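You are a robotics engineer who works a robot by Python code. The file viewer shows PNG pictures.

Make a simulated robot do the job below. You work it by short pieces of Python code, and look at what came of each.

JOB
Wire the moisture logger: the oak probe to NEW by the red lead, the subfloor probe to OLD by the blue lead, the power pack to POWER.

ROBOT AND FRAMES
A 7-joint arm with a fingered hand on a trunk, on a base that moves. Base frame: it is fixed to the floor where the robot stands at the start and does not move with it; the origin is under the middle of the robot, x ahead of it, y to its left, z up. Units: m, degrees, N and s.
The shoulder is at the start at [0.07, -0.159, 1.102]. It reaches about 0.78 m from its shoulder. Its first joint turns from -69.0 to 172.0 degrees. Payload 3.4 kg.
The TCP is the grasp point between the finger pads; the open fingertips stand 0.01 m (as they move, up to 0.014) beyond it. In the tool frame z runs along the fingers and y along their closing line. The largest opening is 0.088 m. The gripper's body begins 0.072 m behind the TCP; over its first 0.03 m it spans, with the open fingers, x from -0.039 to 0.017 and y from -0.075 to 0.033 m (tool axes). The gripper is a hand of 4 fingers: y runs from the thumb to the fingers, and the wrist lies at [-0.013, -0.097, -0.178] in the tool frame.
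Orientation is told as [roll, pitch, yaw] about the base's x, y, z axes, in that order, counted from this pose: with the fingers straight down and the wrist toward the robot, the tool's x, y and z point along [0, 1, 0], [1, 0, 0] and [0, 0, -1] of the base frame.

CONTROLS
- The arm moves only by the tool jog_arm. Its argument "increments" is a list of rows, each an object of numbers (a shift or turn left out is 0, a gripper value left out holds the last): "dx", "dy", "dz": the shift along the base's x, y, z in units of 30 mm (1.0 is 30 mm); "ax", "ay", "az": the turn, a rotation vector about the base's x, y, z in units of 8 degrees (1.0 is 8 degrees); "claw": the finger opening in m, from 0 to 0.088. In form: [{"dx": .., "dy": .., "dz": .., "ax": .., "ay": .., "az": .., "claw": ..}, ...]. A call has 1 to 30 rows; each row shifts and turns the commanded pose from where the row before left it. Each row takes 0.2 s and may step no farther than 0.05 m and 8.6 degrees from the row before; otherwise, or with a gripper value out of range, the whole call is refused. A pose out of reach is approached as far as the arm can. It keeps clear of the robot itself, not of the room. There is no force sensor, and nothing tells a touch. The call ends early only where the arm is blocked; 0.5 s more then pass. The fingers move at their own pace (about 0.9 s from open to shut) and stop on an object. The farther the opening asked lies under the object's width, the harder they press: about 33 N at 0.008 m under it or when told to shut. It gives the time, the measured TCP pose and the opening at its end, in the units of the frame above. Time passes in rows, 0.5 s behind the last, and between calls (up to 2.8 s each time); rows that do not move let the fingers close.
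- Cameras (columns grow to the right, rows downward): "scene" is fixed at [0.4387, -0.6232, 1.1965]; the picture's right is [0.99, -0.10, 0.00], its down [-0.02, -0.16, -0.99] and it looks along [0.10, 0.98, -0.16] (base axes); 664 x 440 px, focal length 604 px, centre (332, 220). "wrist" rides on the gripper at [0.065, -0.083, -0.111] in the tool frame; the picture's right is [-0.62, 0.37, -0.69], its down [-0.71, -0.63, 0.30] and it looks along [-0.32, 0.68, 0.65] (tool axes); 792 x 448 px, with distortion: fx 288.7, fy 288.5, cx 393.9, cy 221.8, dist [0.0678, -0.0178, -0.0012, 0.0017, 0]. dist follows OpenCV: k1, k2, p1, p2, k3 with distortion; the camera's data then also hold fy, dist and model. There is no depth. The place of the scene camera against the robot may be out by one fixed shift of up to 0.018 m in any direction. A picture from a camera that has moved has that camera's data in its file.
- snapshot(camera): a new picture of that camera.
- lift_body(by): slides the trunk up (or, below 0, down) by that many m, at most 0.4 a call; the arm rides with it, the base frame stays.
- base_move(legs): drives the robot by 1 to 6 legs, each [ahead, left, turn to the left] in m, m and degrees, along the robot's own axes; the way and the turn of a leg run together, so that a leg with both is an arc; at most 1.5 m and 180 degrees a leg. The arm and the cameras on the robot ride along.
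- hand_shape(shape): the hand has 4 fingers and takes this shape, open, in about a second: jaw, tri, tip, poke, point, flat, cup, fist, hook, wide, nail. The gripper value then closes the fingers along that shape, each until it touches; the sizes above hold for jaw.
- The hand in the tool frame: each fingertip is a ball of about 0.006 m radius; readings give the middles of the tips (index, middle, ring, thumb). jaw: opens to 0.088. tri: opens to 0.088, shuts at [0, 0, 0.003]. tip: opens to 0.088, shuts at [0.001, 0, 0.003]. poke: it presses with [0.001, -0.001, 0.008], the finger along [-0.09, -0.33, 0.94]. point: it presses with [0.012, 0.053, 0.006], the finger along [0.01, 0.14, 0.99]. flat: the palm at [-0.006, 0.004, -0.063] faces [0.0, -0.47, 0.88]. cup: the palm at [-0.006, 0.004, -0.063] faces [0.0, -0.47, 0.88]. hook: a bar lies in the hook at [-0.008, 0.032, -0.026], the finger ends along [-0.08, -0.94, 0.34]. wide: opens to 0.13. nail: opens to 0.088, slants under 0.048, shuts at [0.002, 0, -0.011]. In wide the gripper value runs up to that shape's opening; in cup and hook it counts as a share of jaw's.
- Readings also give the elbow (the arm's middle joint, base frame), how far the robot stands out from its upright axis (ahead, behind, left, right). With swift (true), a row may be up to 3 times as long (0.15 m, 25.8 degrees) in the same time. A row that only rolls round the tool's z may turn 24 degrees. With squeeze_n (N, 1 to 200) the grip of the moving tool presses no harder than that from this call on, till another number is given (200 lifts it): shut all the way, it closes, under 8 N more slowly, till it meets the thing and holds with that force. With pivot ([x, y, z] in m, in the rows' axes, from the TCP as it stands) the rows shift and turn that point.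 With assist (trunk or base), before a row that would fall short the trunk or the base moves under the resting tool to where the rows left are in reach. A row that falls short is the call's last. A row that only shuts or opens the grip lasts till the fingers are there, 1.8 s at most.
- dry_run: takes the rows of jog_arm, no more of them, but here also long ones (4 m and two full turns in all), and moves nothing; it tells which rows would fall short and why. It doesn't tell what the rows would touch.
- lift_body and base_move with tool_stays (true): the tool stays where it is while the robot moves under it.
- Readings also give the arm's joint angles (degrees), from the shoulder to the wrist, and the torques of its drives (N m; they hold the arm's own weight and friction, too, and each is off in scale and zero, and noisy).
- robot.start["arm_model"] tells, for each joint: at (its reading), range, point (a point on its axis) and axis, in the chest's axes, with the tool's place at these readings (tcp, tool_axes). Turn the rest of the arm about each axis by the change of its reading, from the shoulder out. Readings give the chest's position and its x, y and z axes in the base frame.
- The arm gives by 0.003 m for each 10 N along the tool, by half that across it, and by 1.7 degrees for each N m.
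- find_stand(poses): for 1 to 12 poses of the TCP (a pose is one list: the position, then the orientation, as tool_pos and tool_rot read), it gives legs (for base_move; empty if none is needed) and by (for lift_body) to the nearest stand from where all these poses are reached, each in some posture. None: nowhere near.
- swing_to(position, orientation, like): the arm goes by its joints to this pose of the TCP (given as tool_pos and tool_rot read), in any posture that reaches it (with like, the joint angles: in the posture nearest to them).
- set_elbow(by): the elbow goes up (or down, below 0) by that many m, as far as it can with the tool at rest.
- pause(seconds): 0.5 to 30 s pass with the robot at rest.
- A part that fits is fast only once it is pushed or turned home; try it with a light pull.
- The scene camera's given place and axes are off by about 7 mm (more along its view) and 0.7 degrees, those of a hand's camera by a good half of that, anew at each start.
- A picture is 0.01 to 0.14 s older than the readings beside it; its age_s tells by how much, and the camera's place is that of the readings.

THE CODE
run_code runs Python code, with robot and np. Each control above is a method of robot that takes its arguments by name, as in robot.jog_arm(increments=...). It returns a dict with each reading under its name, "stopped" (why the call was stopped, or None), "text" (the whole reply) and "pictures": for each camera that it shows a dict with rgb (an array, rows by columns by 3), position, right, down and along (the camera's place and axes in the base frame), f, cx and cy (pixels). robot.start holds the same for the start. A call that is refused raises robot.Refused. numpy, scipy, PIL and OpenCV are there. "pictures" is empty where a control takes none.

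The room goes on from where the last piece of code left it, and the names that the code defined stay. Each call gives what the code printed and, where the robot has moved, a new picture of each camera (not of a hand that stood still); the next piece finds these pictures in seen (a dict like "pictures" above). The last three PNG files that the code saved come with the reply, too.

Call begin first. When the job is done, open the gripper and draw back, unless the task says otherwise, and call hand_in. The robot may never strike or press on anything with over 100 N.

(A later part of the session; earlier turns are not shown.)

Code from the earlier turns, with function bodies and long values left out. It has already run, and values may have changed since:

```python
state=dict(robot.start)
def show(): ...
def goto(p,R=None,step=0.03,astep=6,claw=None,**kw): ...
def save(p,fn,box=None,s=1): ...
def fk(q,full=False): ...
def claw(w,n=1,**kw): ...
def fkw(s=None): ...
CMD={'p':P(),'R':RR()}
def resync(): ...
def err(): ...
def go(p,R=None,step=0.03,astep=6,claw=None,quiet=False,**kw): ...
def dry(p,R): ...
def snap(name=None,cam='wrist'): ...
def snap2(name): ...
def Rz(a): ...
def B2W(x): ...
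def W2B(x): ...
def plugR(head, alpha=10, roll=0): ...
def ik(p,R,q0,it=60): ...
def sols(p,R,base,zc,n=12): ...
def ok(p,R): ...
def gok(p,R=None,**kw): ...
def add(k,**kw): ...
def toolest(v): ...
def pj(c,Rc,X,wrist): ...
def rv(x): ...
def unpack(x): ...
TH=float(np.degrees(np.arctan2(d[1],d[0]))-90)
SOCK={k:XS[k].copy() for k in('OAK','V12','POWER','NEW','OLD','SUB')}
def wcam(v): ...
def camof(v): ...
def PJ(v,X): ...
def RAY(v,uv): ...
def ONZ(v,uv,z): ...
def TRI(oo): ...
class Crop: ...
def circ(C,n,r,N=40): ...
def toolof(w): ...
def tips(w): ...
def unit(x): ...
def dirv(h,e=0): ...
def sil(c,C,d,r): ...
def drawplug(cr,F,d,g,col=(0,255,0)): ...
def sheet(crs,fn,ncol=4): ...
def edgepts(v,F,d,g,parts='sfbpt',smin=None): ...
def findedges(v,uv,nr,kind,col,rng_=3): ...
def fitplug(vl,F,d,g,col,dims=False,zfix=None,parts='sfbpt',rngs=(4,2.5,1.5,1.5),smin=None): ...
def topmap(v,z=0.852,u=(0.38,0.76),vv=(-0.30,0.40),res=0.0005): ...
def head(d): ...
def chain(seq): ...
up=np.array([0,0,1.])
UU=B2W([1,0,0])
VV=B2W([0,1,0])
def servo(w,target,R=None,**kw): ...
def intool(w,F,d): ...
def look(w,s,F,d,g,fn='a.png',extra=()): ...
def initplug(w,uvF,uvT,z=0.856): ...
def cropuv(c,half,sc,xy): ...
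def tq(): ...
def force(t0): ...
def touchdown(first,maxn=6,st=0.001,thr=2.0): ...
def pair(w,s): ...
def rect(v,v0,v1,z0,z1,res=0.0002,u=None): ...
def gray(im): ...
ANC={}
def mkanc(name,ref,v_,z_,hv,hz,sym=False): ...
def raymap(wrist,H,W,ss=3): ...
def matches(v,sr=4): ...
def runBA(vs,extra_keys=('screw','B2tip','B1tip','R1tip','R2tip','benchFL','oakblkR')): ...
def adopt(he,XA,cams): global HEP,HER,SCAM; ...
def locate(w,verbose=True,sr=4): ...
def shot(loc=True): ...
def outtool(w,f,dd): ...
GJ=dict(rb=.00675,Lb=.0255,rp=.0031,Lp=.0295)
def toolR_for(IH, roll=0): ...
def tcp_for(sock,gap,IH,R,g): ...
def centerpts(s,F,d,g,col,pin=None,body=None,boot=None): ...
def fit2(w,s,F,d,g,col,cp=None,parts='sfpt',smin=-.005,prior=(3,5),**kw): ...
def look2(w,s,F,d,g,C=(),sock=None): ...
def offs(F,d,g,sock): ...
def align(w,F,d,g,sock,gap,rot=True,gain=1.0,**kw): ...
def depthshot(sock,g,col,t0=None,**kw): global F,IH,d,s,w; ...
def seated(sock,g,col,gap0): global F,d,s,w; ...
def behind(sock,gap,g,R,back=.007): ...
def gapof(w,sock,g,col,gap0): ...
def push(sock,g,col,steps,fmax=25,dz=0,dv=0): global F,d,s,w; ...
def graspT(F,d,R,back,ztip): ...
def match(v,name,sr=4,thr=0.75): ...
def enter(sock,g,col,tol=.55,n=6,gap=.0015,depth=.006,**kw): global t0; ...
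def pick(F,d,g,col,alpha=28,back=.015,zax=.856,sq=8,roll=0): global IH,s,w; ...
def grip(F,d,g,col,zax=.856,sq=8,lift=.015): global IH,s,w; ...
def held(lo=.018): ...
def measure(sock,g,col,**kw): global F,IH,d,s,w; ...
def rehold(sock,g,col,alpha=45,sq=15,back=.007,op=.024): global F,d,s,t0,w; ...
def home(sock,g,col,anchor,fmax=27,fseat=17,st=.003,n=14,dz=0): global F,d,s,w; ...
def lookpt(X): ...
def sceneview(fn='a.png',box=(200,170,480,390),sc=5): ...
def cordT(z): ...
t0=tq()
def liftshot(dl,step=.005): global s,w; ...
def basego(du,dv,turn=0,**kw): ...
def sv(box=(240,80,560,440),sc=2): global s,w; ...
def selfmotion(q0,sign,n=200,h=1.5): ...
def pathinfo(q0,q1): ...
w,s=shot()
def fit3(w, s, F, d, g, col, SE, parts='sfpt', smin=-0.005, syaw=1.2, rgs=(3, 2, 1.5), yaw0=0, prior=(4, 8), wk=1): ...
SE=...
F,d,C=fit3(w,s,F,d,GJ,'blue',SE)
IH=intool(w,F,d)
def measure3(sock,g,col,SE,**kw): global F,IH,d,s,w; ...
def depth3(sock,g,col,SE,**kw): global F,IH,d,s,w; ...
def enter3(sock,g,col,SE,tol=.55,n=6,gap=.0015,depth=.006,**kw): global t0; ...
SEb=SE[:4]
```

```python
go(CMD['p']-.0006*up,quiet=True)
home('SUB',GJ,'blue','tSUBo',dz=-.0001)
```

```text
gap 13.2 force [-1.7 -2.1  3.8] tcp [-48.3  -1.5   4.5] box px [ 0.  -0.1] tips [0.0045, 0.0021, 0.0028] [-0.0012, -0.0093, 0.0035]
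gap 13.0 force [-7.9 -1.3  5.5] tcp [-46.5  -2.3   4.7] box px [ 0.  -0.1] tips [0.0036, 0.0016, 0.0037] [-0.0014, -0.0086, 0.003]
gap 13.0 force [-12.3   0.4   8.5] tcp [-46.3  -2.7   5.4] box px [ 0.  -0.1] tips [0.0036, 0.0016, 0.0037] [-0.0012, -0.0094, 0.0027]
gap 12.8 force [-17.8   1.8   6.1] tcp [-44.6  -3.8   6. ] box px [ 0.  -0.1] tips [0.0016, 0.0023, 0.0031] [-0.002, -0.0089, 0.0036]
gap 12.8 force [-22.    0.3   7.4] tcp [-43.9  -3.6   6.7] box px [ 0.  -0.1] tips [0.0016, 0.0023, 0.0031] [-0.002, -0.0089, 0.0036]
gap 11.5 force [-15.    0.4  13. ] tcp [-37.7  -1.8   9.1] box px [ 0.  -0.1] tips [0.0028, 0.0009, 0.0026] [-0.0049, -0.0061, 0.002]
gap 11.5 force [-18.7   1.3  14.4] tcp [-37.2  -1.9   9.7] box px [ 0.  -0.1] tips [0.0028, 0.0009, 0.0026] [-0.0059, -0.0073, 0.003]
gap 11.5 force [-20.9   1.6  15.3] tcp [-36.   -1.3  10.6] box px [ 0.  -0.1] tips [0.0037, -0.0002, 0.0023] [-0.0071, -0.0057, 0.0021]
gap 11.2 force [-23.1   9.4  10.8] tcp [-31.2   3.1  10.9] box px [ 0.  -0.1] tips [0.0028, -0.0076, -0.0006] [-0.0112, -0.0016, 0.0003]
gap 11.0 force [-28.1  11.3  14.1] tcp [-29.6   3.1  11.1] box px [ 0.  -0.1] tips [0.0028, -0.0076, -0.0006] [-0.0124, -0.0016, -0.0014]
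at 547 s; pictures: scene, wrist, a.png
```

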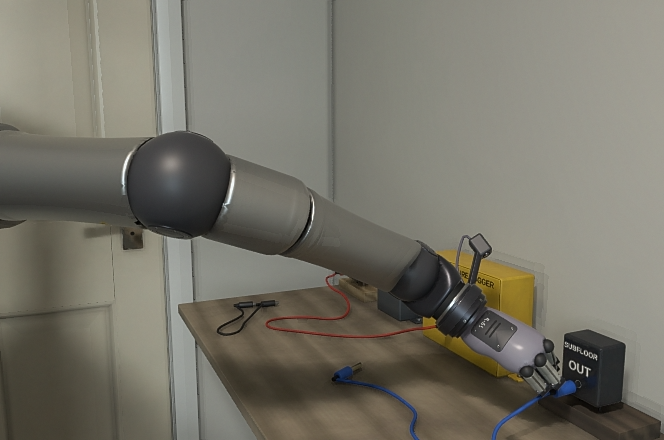

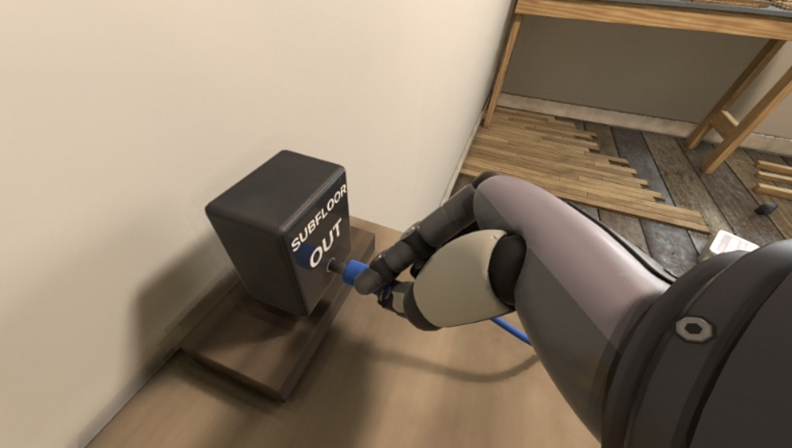

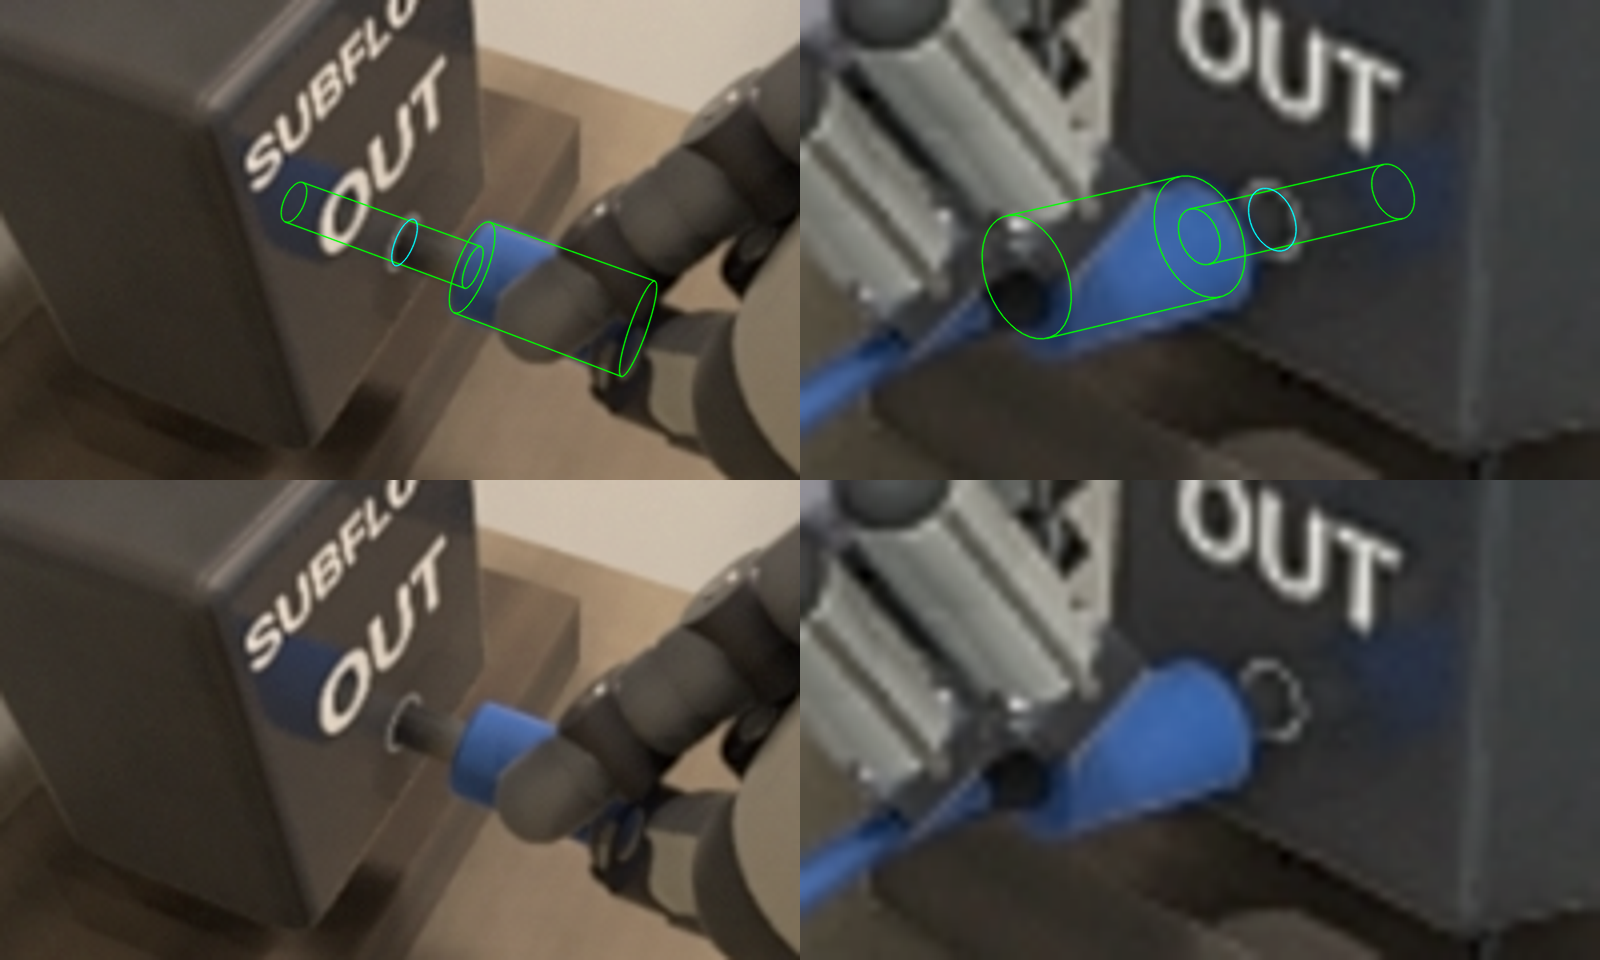

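```python
go(CMD['p']+B2W([-.012,0,.005]),step=.003,quiet=True);print(W2B(force(t0)))
go(CMD['p']+B2W([-.008,0,.008]),step=.003,quiet=True);print(W2B(force(t0)))
claw(.024);w,s=shot();gp=gapof(w,'SUB',GJ,'blue',0);print('gap',gp,state['fingertips'])
F=SOCK['SUB']-gp*UU;d=UU;look2(w,s,F,d,GJ,(),'SUB');print([W2B(t-F)*1e3 for t in tips(w)[[0,3]]])
```

```text
[-10.125    6.3815   4.0364]
[ 2.6587  0.2569 -2.117 ]
locate n=1 shift [0.2 0.  0.1] rms px 0.0 sd [0.28 0.3  0.45]
gap 0.010750000000000001 [[0.0004, 0.0176, 0.0036], [-0.0064, -0.0036, -0.0406], [-0.0203, -0.0055, -0.0471], [-0.0004, -0.0183, 0.003]]
[array([-25.8502, -21.2417,  13.3477]), array([-26.9724,  14.6546,  13.2833])]
at 553 s; pictures: scene, wrist, a.png
```

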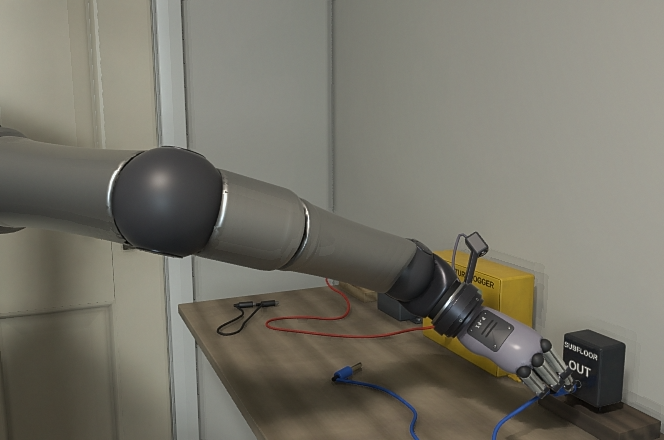

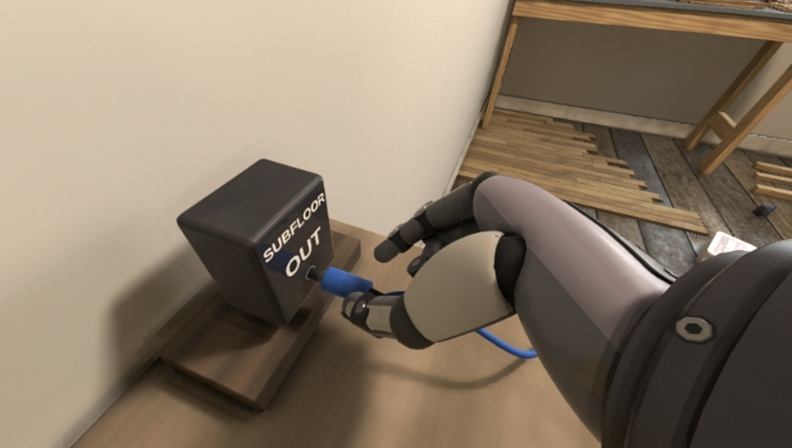

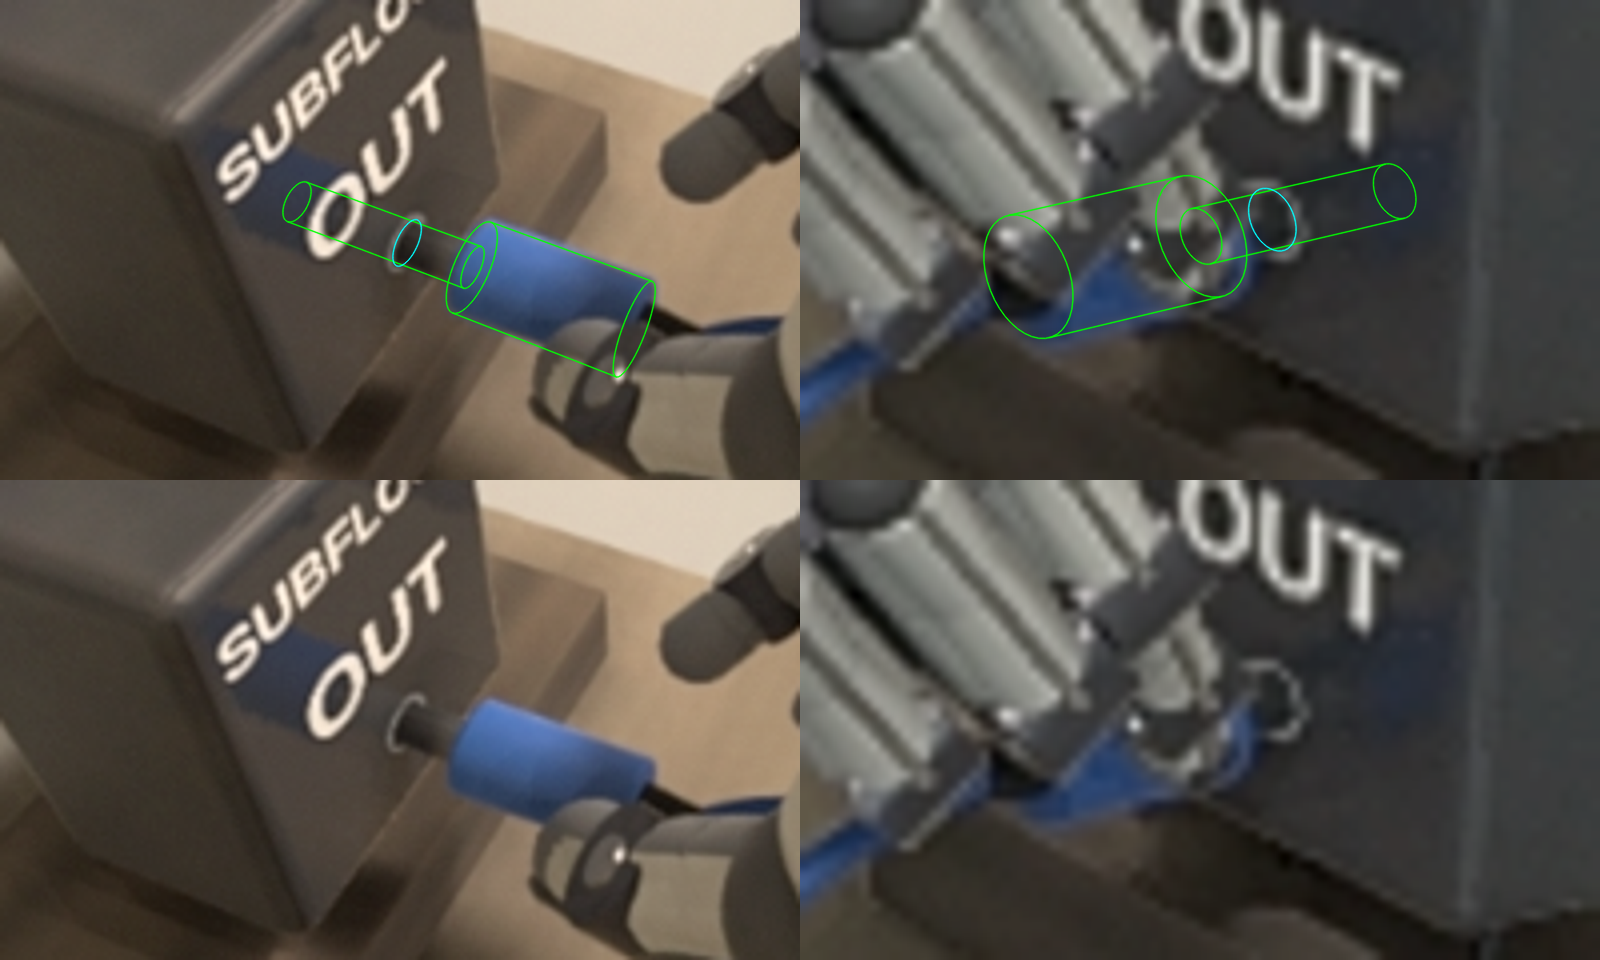

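```python
def rehold2(sock,g,col,alpha=45,sq=15,back=.007,dz=-.002,dv=0):
    global w,s,F,d,t0
    Rp=plugR(TH,alpha);gp=gapof(w,sock,g,col,0);T=behind(sock,gp,g,Rp,back)+dz*up+dv*VV
    servo(w,T+.012*up,Rp,step=.005,astep=4);w,s=shot()
    servo(w,T,Rp,step=.003);w,s=shot();e=W2B(toolof(w)[0]-T);print(e*1e3)
    if np.abs(e[1:]).max()>.0007: servo(w,T,step=.003);w,s=shot()
    F=SOCK[sock]-gp*UU;d=UU;print('open tips',[(W2B(t-F)*1e3).round(1) for t in tips(w)[[0,3]]]);A=pair(w,s)
    t0=tq();claw(0.0,squeeze_n=sq);w,s=shot()
    print(state['fingertips'],state['grip_width'],W2B(force(t0)).round(1),[(W2B(t-F)*1e3).round(1) for t in tips(w)[[0,3]]]);look2(w,s,F,d,g,(),sock);save(np.vstack([A,pair(w,s)]),'b.png')
rehold2('SUB',GJ,'blue',dz=-.0025,dv=-.0005)
```

```text
read-cmd mm [ 1.3 -1.6  2.6] deg [ 0.1 -0.2  0.2] | fk-cmd [-0.8 -1.7  3. ] [-0.  -0.3  0.2] grip 0.0218
locate n=1 shift [ 0.4 -0.1  0.3] rms px 0.01 sd [0.3  0.3  0.43]
  read-cmd mm [ 0.7 -0.7  1.4] deg [-0.  -0.2  0.1] | fk-cmd [-1.3 -0.9  2.9] [-0.1 -0.4  0. ] grip 0.0218
locate n=1 shift [ 0.2 -0.1  0.3] rms px 0.01 sd [0.32 0.32 0.41]
[-0.8397  0.8963 -0.5917]
  read-cmd mm [ 0.5 -1.6  0.4] deg [-0.  -0.2  0. ] | fk-cmd [-1.6 -0.5  2. ] [-0.2 -0.3  0.1] grip 0.0218
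locate n=1 shift [0.6 0.2 0.4] rms px 0.01 sd [0.32 0.32 0.41]
open tips [array([-32.8, -20.2,  -3. ]), array([-33.7,  15.7,  -3.3])]
locate n=1 shift [ 0.1  0.3 -0.1] rms px 0.0 sd [0.32 0.32 0.41]
[[0.0022, 0.0033, 0.003], [-0.0071, -0.0024, -0.0472], [-0.021, -0.0062, -0.0528], [0.0, -0.0079, 0.0029]] 0.0 [ 2.4 -1.5 -6.7] [array([-32.3,  -6.6,  -1.7]), array([-33.9,   4.6,  -3.2])]
at 559 s; pictures: scene, wrist, a.png, b.png
```

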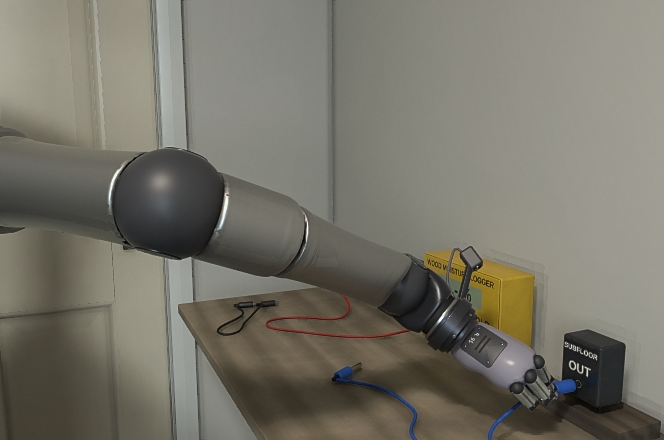

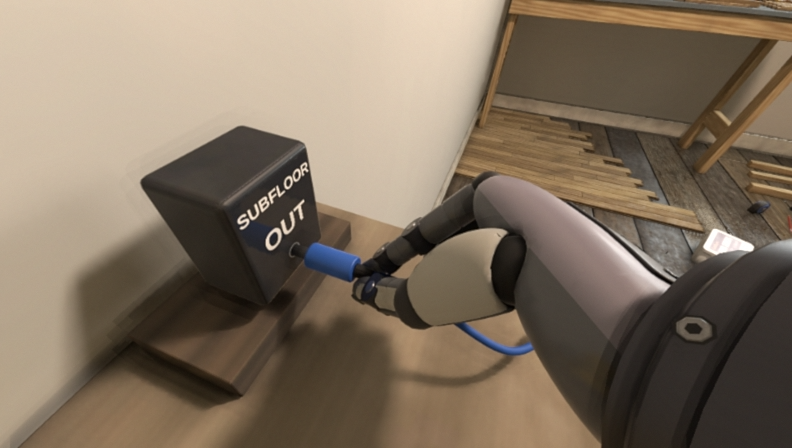

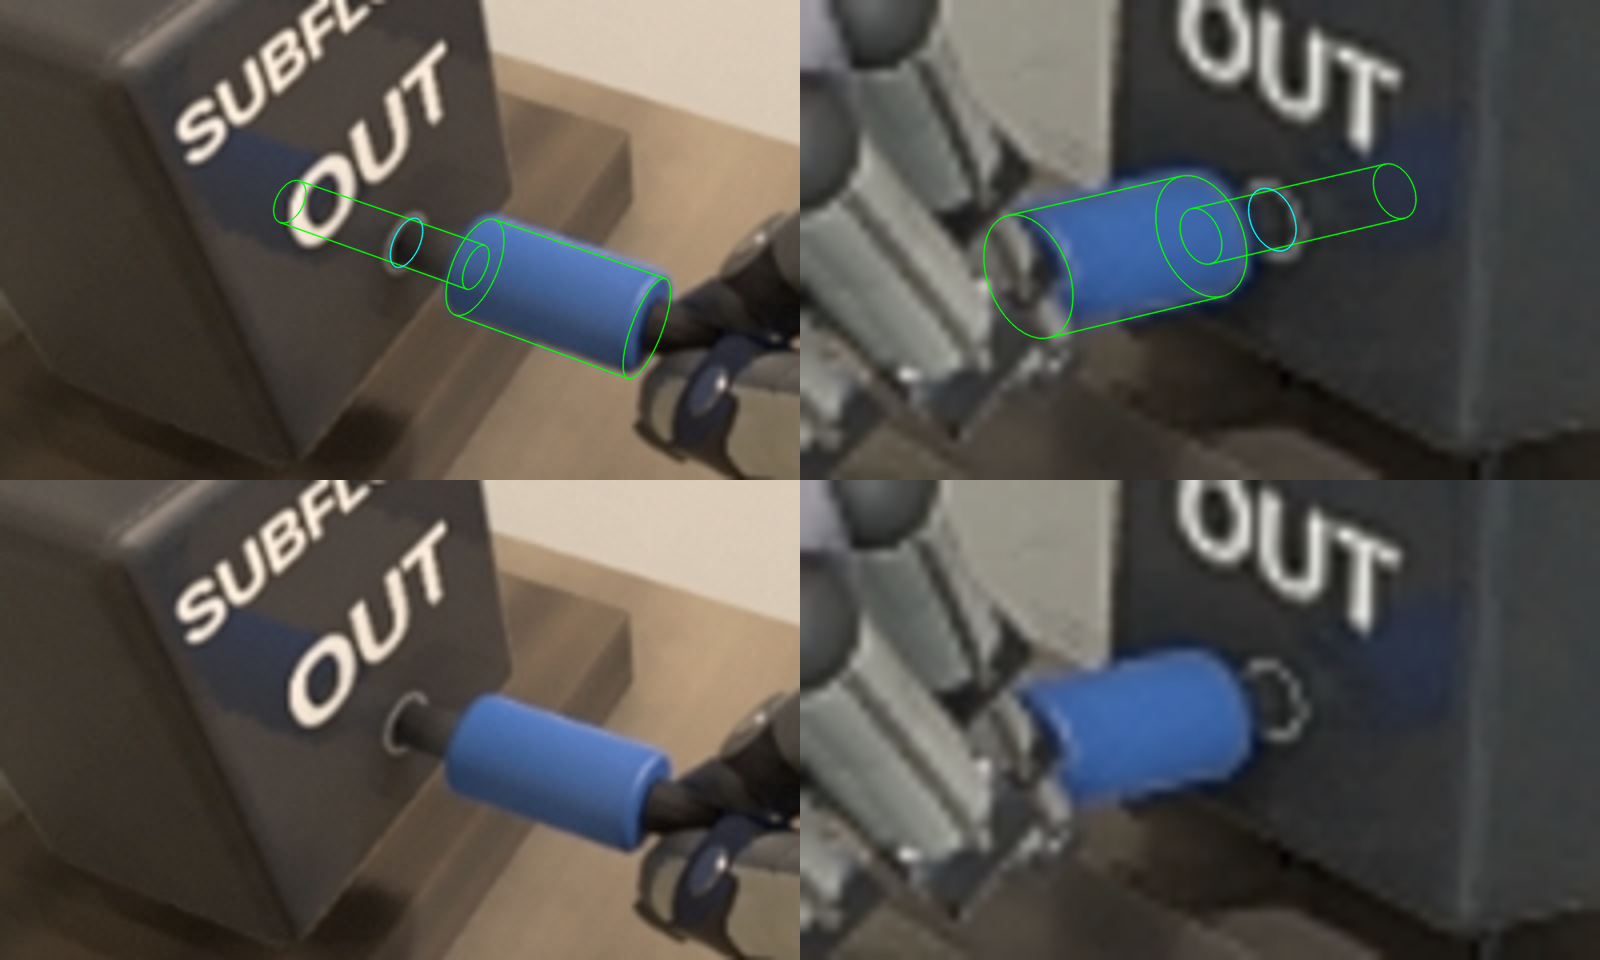

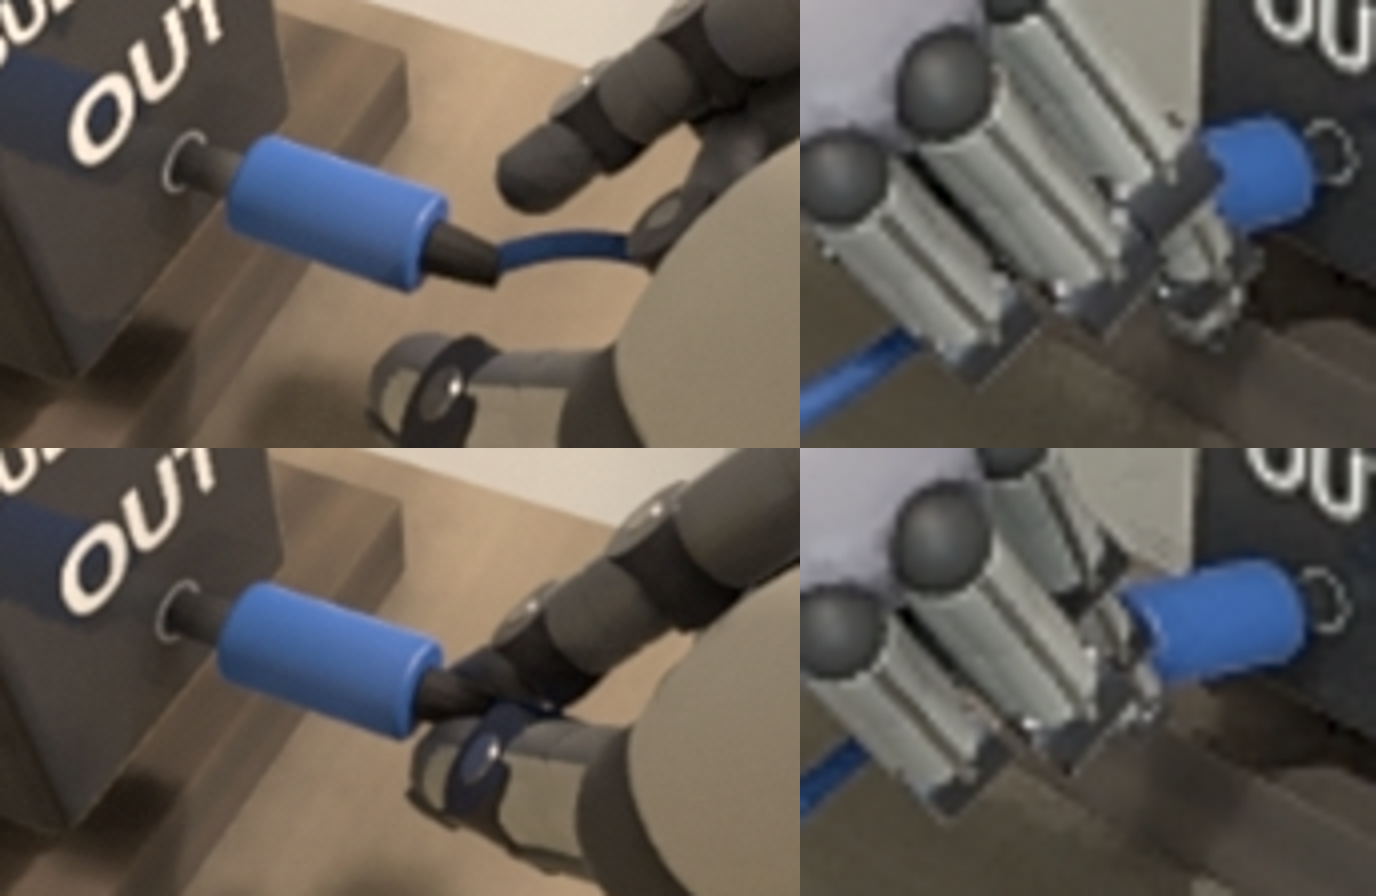

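```python
def home2(sock,g,col,anchor,fmax=27,fseat=17,st=.0025,n=16,zt=(-.0035,-.001),dz0=0):
    global w,s,F,d
    dv,dz=0,dz0
    for i in range(n):
        go(CMD['p']+B2W([st,dv,dz]),step=.001,quiet=True);w,s=shot(False);locate(w,False);f=W2B(force(t0));gp=gapof(w,sock,g,col,0)
        m=match(s,anchor,2);mv=None if m is None else np.round(m[0]-PJ(s,ANC[anchor]['X'])[0],1)
        tm=W2B(tips(w)[[0,3]].mean(0)-SOCK[sock]);t_=np.array(state['fingertips'])
        print('gap %.1f'%(gp*1e3),'force',f.round(1),'tips mid',(tm*1e3).round(1),'behind body %.1f'%((-tm[0]-gp-g['Lb'])*1e3),'box px',mv,t_[0],t_[3])
        if -f[0]>fmax or (gp<.0007 and -f[0]>fseat) or (mv is not None and np.abs(mv).max()>1): break
        if abs(tm[2])>.006 or abs(t_[0,0]-t_[3,0])>.008 or -tm[0]-gp-g['Lb']<.0005: print('slipping');break
        dz=float(np.clip(.00008*f[2],-.0004,.0004));dv=float(np.clip(-.4*tm[1]+.00005*f[1],-.0005,.0005))
        if tm[2]>zt[1]: dz=max(-.0006,.6*(zt[1]-tm[2]))
        if tm[2]<zt[0]: dz=min(.0006,.6*(zt[0]-tm[2]))
    F=SOCK[sock]-gp*UU;d=UU;look2(w,s,F,d,g,(),sock)
home2('SUB',GJ,'blue','tSUBo',dz0=-.0007)
```

```text
gap 10.0 force [-2.6 -0.1 -6.8] tips mid [-44.2  -1.8  -4.1] behind body 8.7 box px [ 0.  -0.1] [0.001  0.0011 0.0031] [-0.002  -0.0065  0.0017]
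gap 9.8 force [-4.  -3.2 -7.5] tips mid [-44.7  -5.5  -4.3] behind body 9.4 box px [ 0.  -0.1] [ 0.0025 -0.0017  0.0021] [-0.0044  0.0001  0.001 ]
gap 9.8 force [-9.7 -3.8 -7.7] tips mid [-44.3  -5.9  -4.2] behind body 9.1 box px [ 0.  -0.1] [ 0.0016 -0.0022  0.0015] [-0.0045  0.0008  0.0008]
gap 9.8 force [-11.5  -5.1  -8.2] tips mid [-44.   -6.   -3.8] behind body 8.7 box px [ 0.  -0.1] [ 0.0016 -0.0022  0.0015] [-0.0046  0.0011 -0.0002]
gap 9.8 force [-14.5  -5.   -8.2] tips mid [-43.4  -6.7  -3.6] behind body 8.2 box px [ 0.  -0.1] [ 0.0016 -0.0022  0.0015] [-0.0049  0.0024  0.    ]
gap 9.8 force [-18.4  -5.3  -8.5] tips mid [-42.5  -7.7  -3.4] behind body 7.3 box px [ 0.  -0.1] [ 0.0016 -0.0022  0.0015] [-0.0051  0.0033 -0.0003]
gap 9.5 force [-24.3  -4.9  -7.5] tips mid [-41.9  -7.8  -3.2] behind body 6.9 box px [ 0.  -0.1] [ 0.0017 -0.0033  0.0014] [-0.0055  0.0038 -0.0006]
gap 9.2 force [-26.1  -5.5  -8.8] tips mid [-41.5  -7.9  -3.1] behind body 6.8 box px [ 0.  -0.1] [ 0.0017 -0.0033  0.0014] [-0.0055  0.0038 -0.0006]
gap 3.3 force [-21.6  -6.   -8.9] tips mid [-35.6  -8.   -3.6] behind body 6.8 box px [ 0.  -0.1] [ 0.0017 -0.0033  0.0014] [-0.0055  0.0038 -0.0006]
gap 3.0 force [-23.7  -6.   -9.8] tips mid [-35.4  -8.1  -3.3] behind body 6.9 box px [ 0.  -0.1] [ 0.0017 -0.0033  0.0014] [-0.0055  0.0038 -0.0006]
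gap -0.8 force [-22.8  -6.5  -5.6] tips mid [-31.7  -6.8  -3.2] behind body 7.0 box px [ 0.  -0.1] [ 0.0017 -0.0033  0.0014] [-0.0055  0.0038 -0.0006]
at 568 s; pictures: scene, wrist, a.png
```

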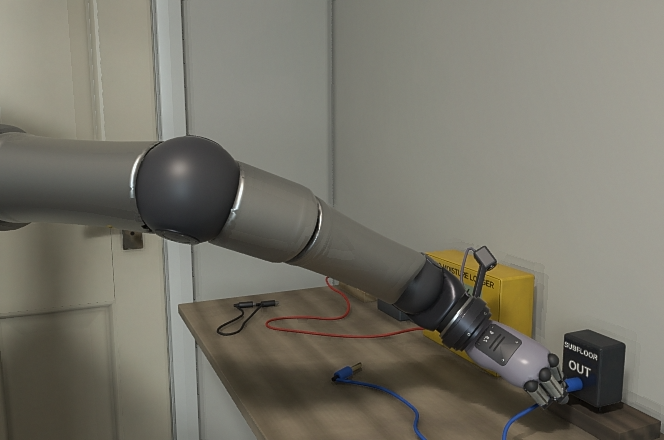

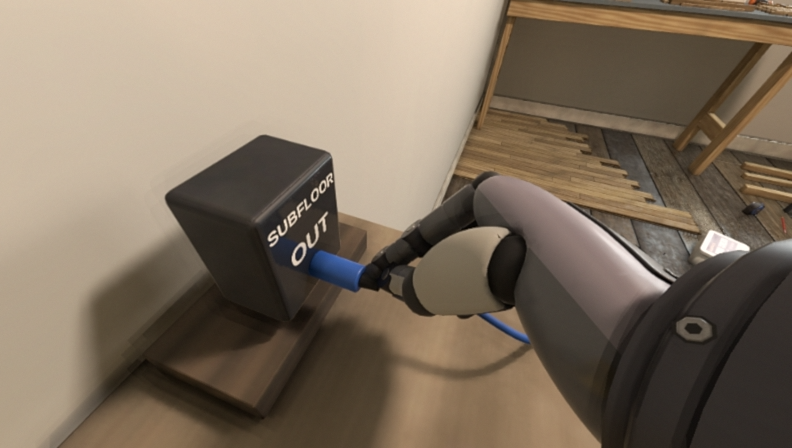

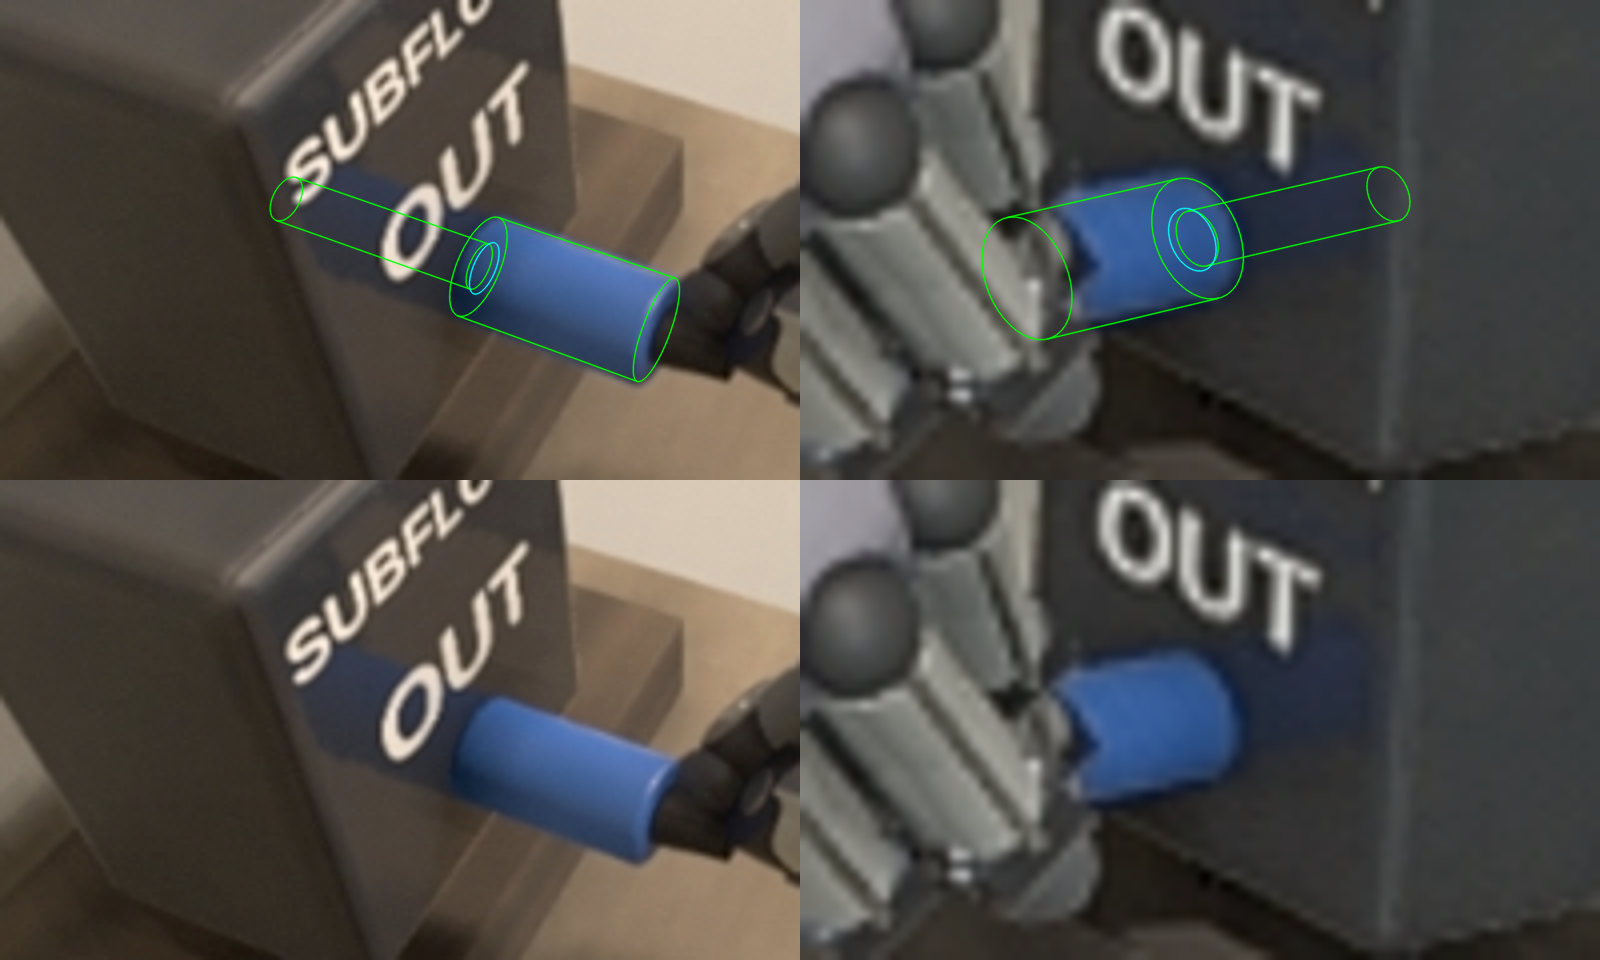

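```python
push('SUB',GJ,'blue',[.0015],fmax=30)
push('SUB',GJ,'blue',[-.008,-.007],dv=-.0007,dz=-.0003)
claw(.024);w,s=shot();gp=gapof(w,'SUB',GJ,'blue',0);print('gap',gp,state['fingertips'])
F=SOCK['SUB']-gp*UU;d=UU;look2(w,s,F,d,GJ,(),'SUB');print([(W2B(t-F)*1e3).round(1) for t in tips(w)[[0,3]]])
```

```text
gap -0.8 force [-26.8  -5.5  -6.6] tcp [-30.5  -6.7  -1.5] tips [0.0017, -0.0033, 0.0014] [-0.0055, 0.0038, -0.0006]
gap -0.8 force [-7.7 -8.2 -6.9] tcp [-31.   -6.3  -2.1] tips [0.0017, -0.0033, 0.0014] [-0.0055, 0.0038, -0.0006]
gap -0.8 force [ 2.5 -9.3 -6.8] tcp [-31.8  -5.6  -2.4] tips [0.0018, -0.0031, 0.0022] [-0.0042, 0.0048, -0.0009]
locate n=1 shift [0.3 0.1 0.1] rms px 0.0 sd [0.28 0.34 0.42]
gap -0.0005 [[-0.0001, 0.0182, 0.0025], [-0.0067, -0.0026, -0.0399], [-0.0216, -0.0069, -0.0466], [0.0004, -0.0187, 0.0029]]
[array([-31.9, -19. ,  -2.2]), array([-31.2,  17.9,  -2.2])]
at 574 s; pictures: scene, wrist, a.png
```

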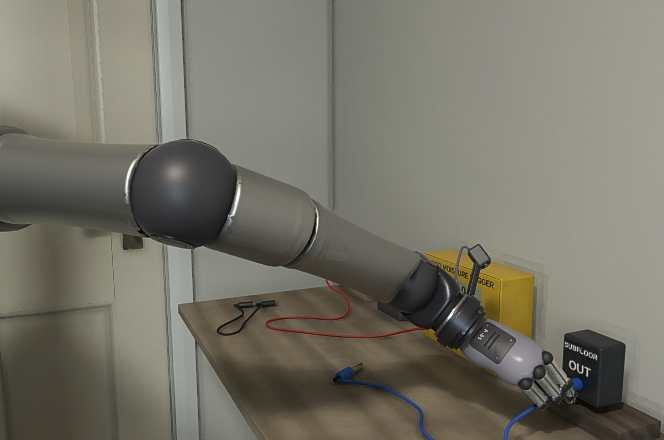

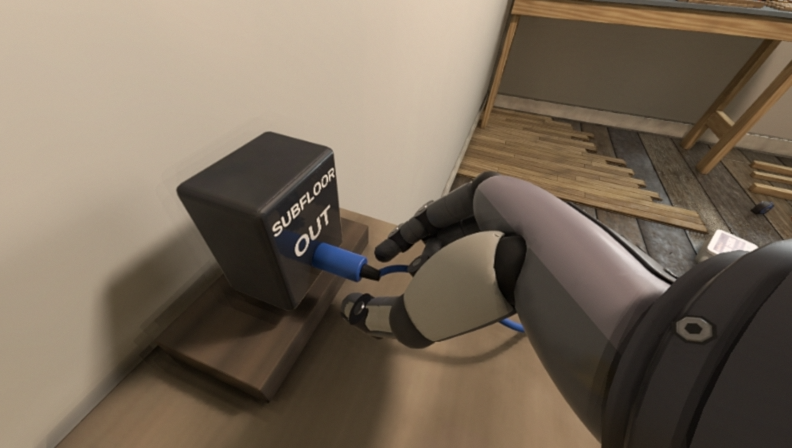

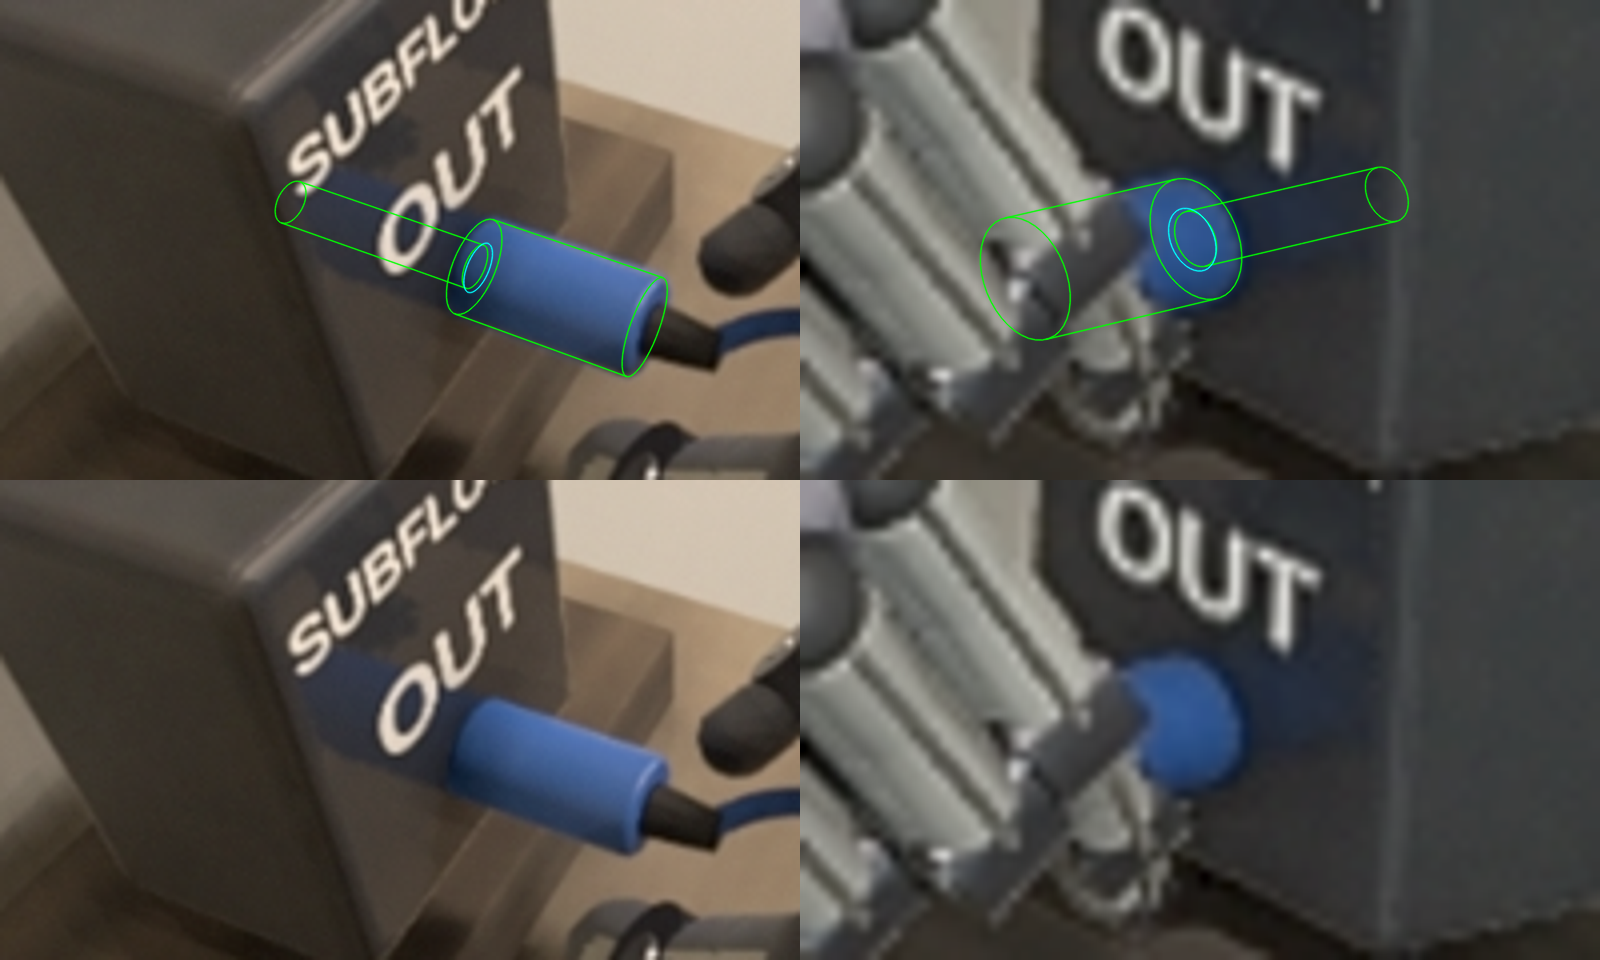

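```python
Rp=plugR(TH,45);T=SOCK['SUB']-.017*UU-R_off if False else SOCK['SUB']-.017*UU-Rp@np.array([0.0003,-0.001,0.003])
servo(w,T,Rp,step=.004);w,s=shot();e=W2B(toolof(w)[0]-T);print(e*1e3)
if np.abs(e[1:]).max()>.0007: servo(w,T,step=.003);w,s=shot()
print([(W2B(t-SOCK['SUB'])*1e3).round(1) for t in tips(w)[[0,3]]])
t0=tq();claw(0.0,squeeze_n=25);w,s=shot();print(state['fingertips'],state['grip_width'],W2B(force(t0)).round(1),[(W2B(t-SOCK['SUB'])*1e3).round(1) for t in tips(w)[[0,3]]])
push('SUB',GJ,'blue',[.003,.003,.002],fmax=16);A=pair(w,s)
tu=(CMD['p']-T)@UU;print(tu)
save(A,'b.png')
```

```text
read-cmd mm [-0.4 -3.4  3.7] deg [-0.2 -0.2 -0. ] | fk-cmd [-0.9 -4.3  5.5] [-0.3 -0.2 -0.1] grip 0.0241
locate n=1 shift [ 0.1  0.1 -0. ] rms px 0.0 sd [0.24 0.34 0.45]
[-0.0279 -0.5584  1.2565]
  read-cmd mm [ 0.8 -3.8  4.8] deg [-0.2 -0.2 -0. ] | fk-cmd [-0.6 -4.3  5.9] [-0.3 -0.3 -0.1] grip 0.0241
locate n=1 shift [ 0.1  0.6 -0.4] rms px 0.02 sd [0.23 0.35 0.45]
[array([-17.6, -19.1,   0.6]), array([-16.8,  17.8,   0.6])]
locate n=1 shift [ 0.4  0.2 -0. ] rms px 0.01 sd [0.24 0.35 0.44]
[[0.0036, 0.0103, 0.0042], [-0.0072, -0.0026, -0.0459], [-0.0212, -0.0058, -0.0509], [0.0005, -0.0096, 0.003]] 0.0051 [ 0.4 -0.2 -2.6] [array([-13.7, -11.4,   0.2]), array([-16.7,   8.5,  -1.2])]
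gap -0.5 force [-3.8 -0.2 -1.3] tcp [-18.   -0.7   2.1] tips [0.0014, 0.0093, 0.0046] [-0.0014, -0.0103, 0.0026]
gap -0.2 force [-7.7  2.   0.5] tcp [-17.6  -0.9   2.1] tips [0.0014, 0.0093, 0.0046] [-0.0014, -0.0103, 0.0026]
gap -0.2 force [-10.9   2.8  -0.1] tcp [-17.1  -1.1   2.2] tips [0.0014, 0.0093, 0.0046] [-0.0014, -0.0103, 0.0026]
0.009778600817393427
at 581 s; pictures: scene, wrist, a.png, b.png
```

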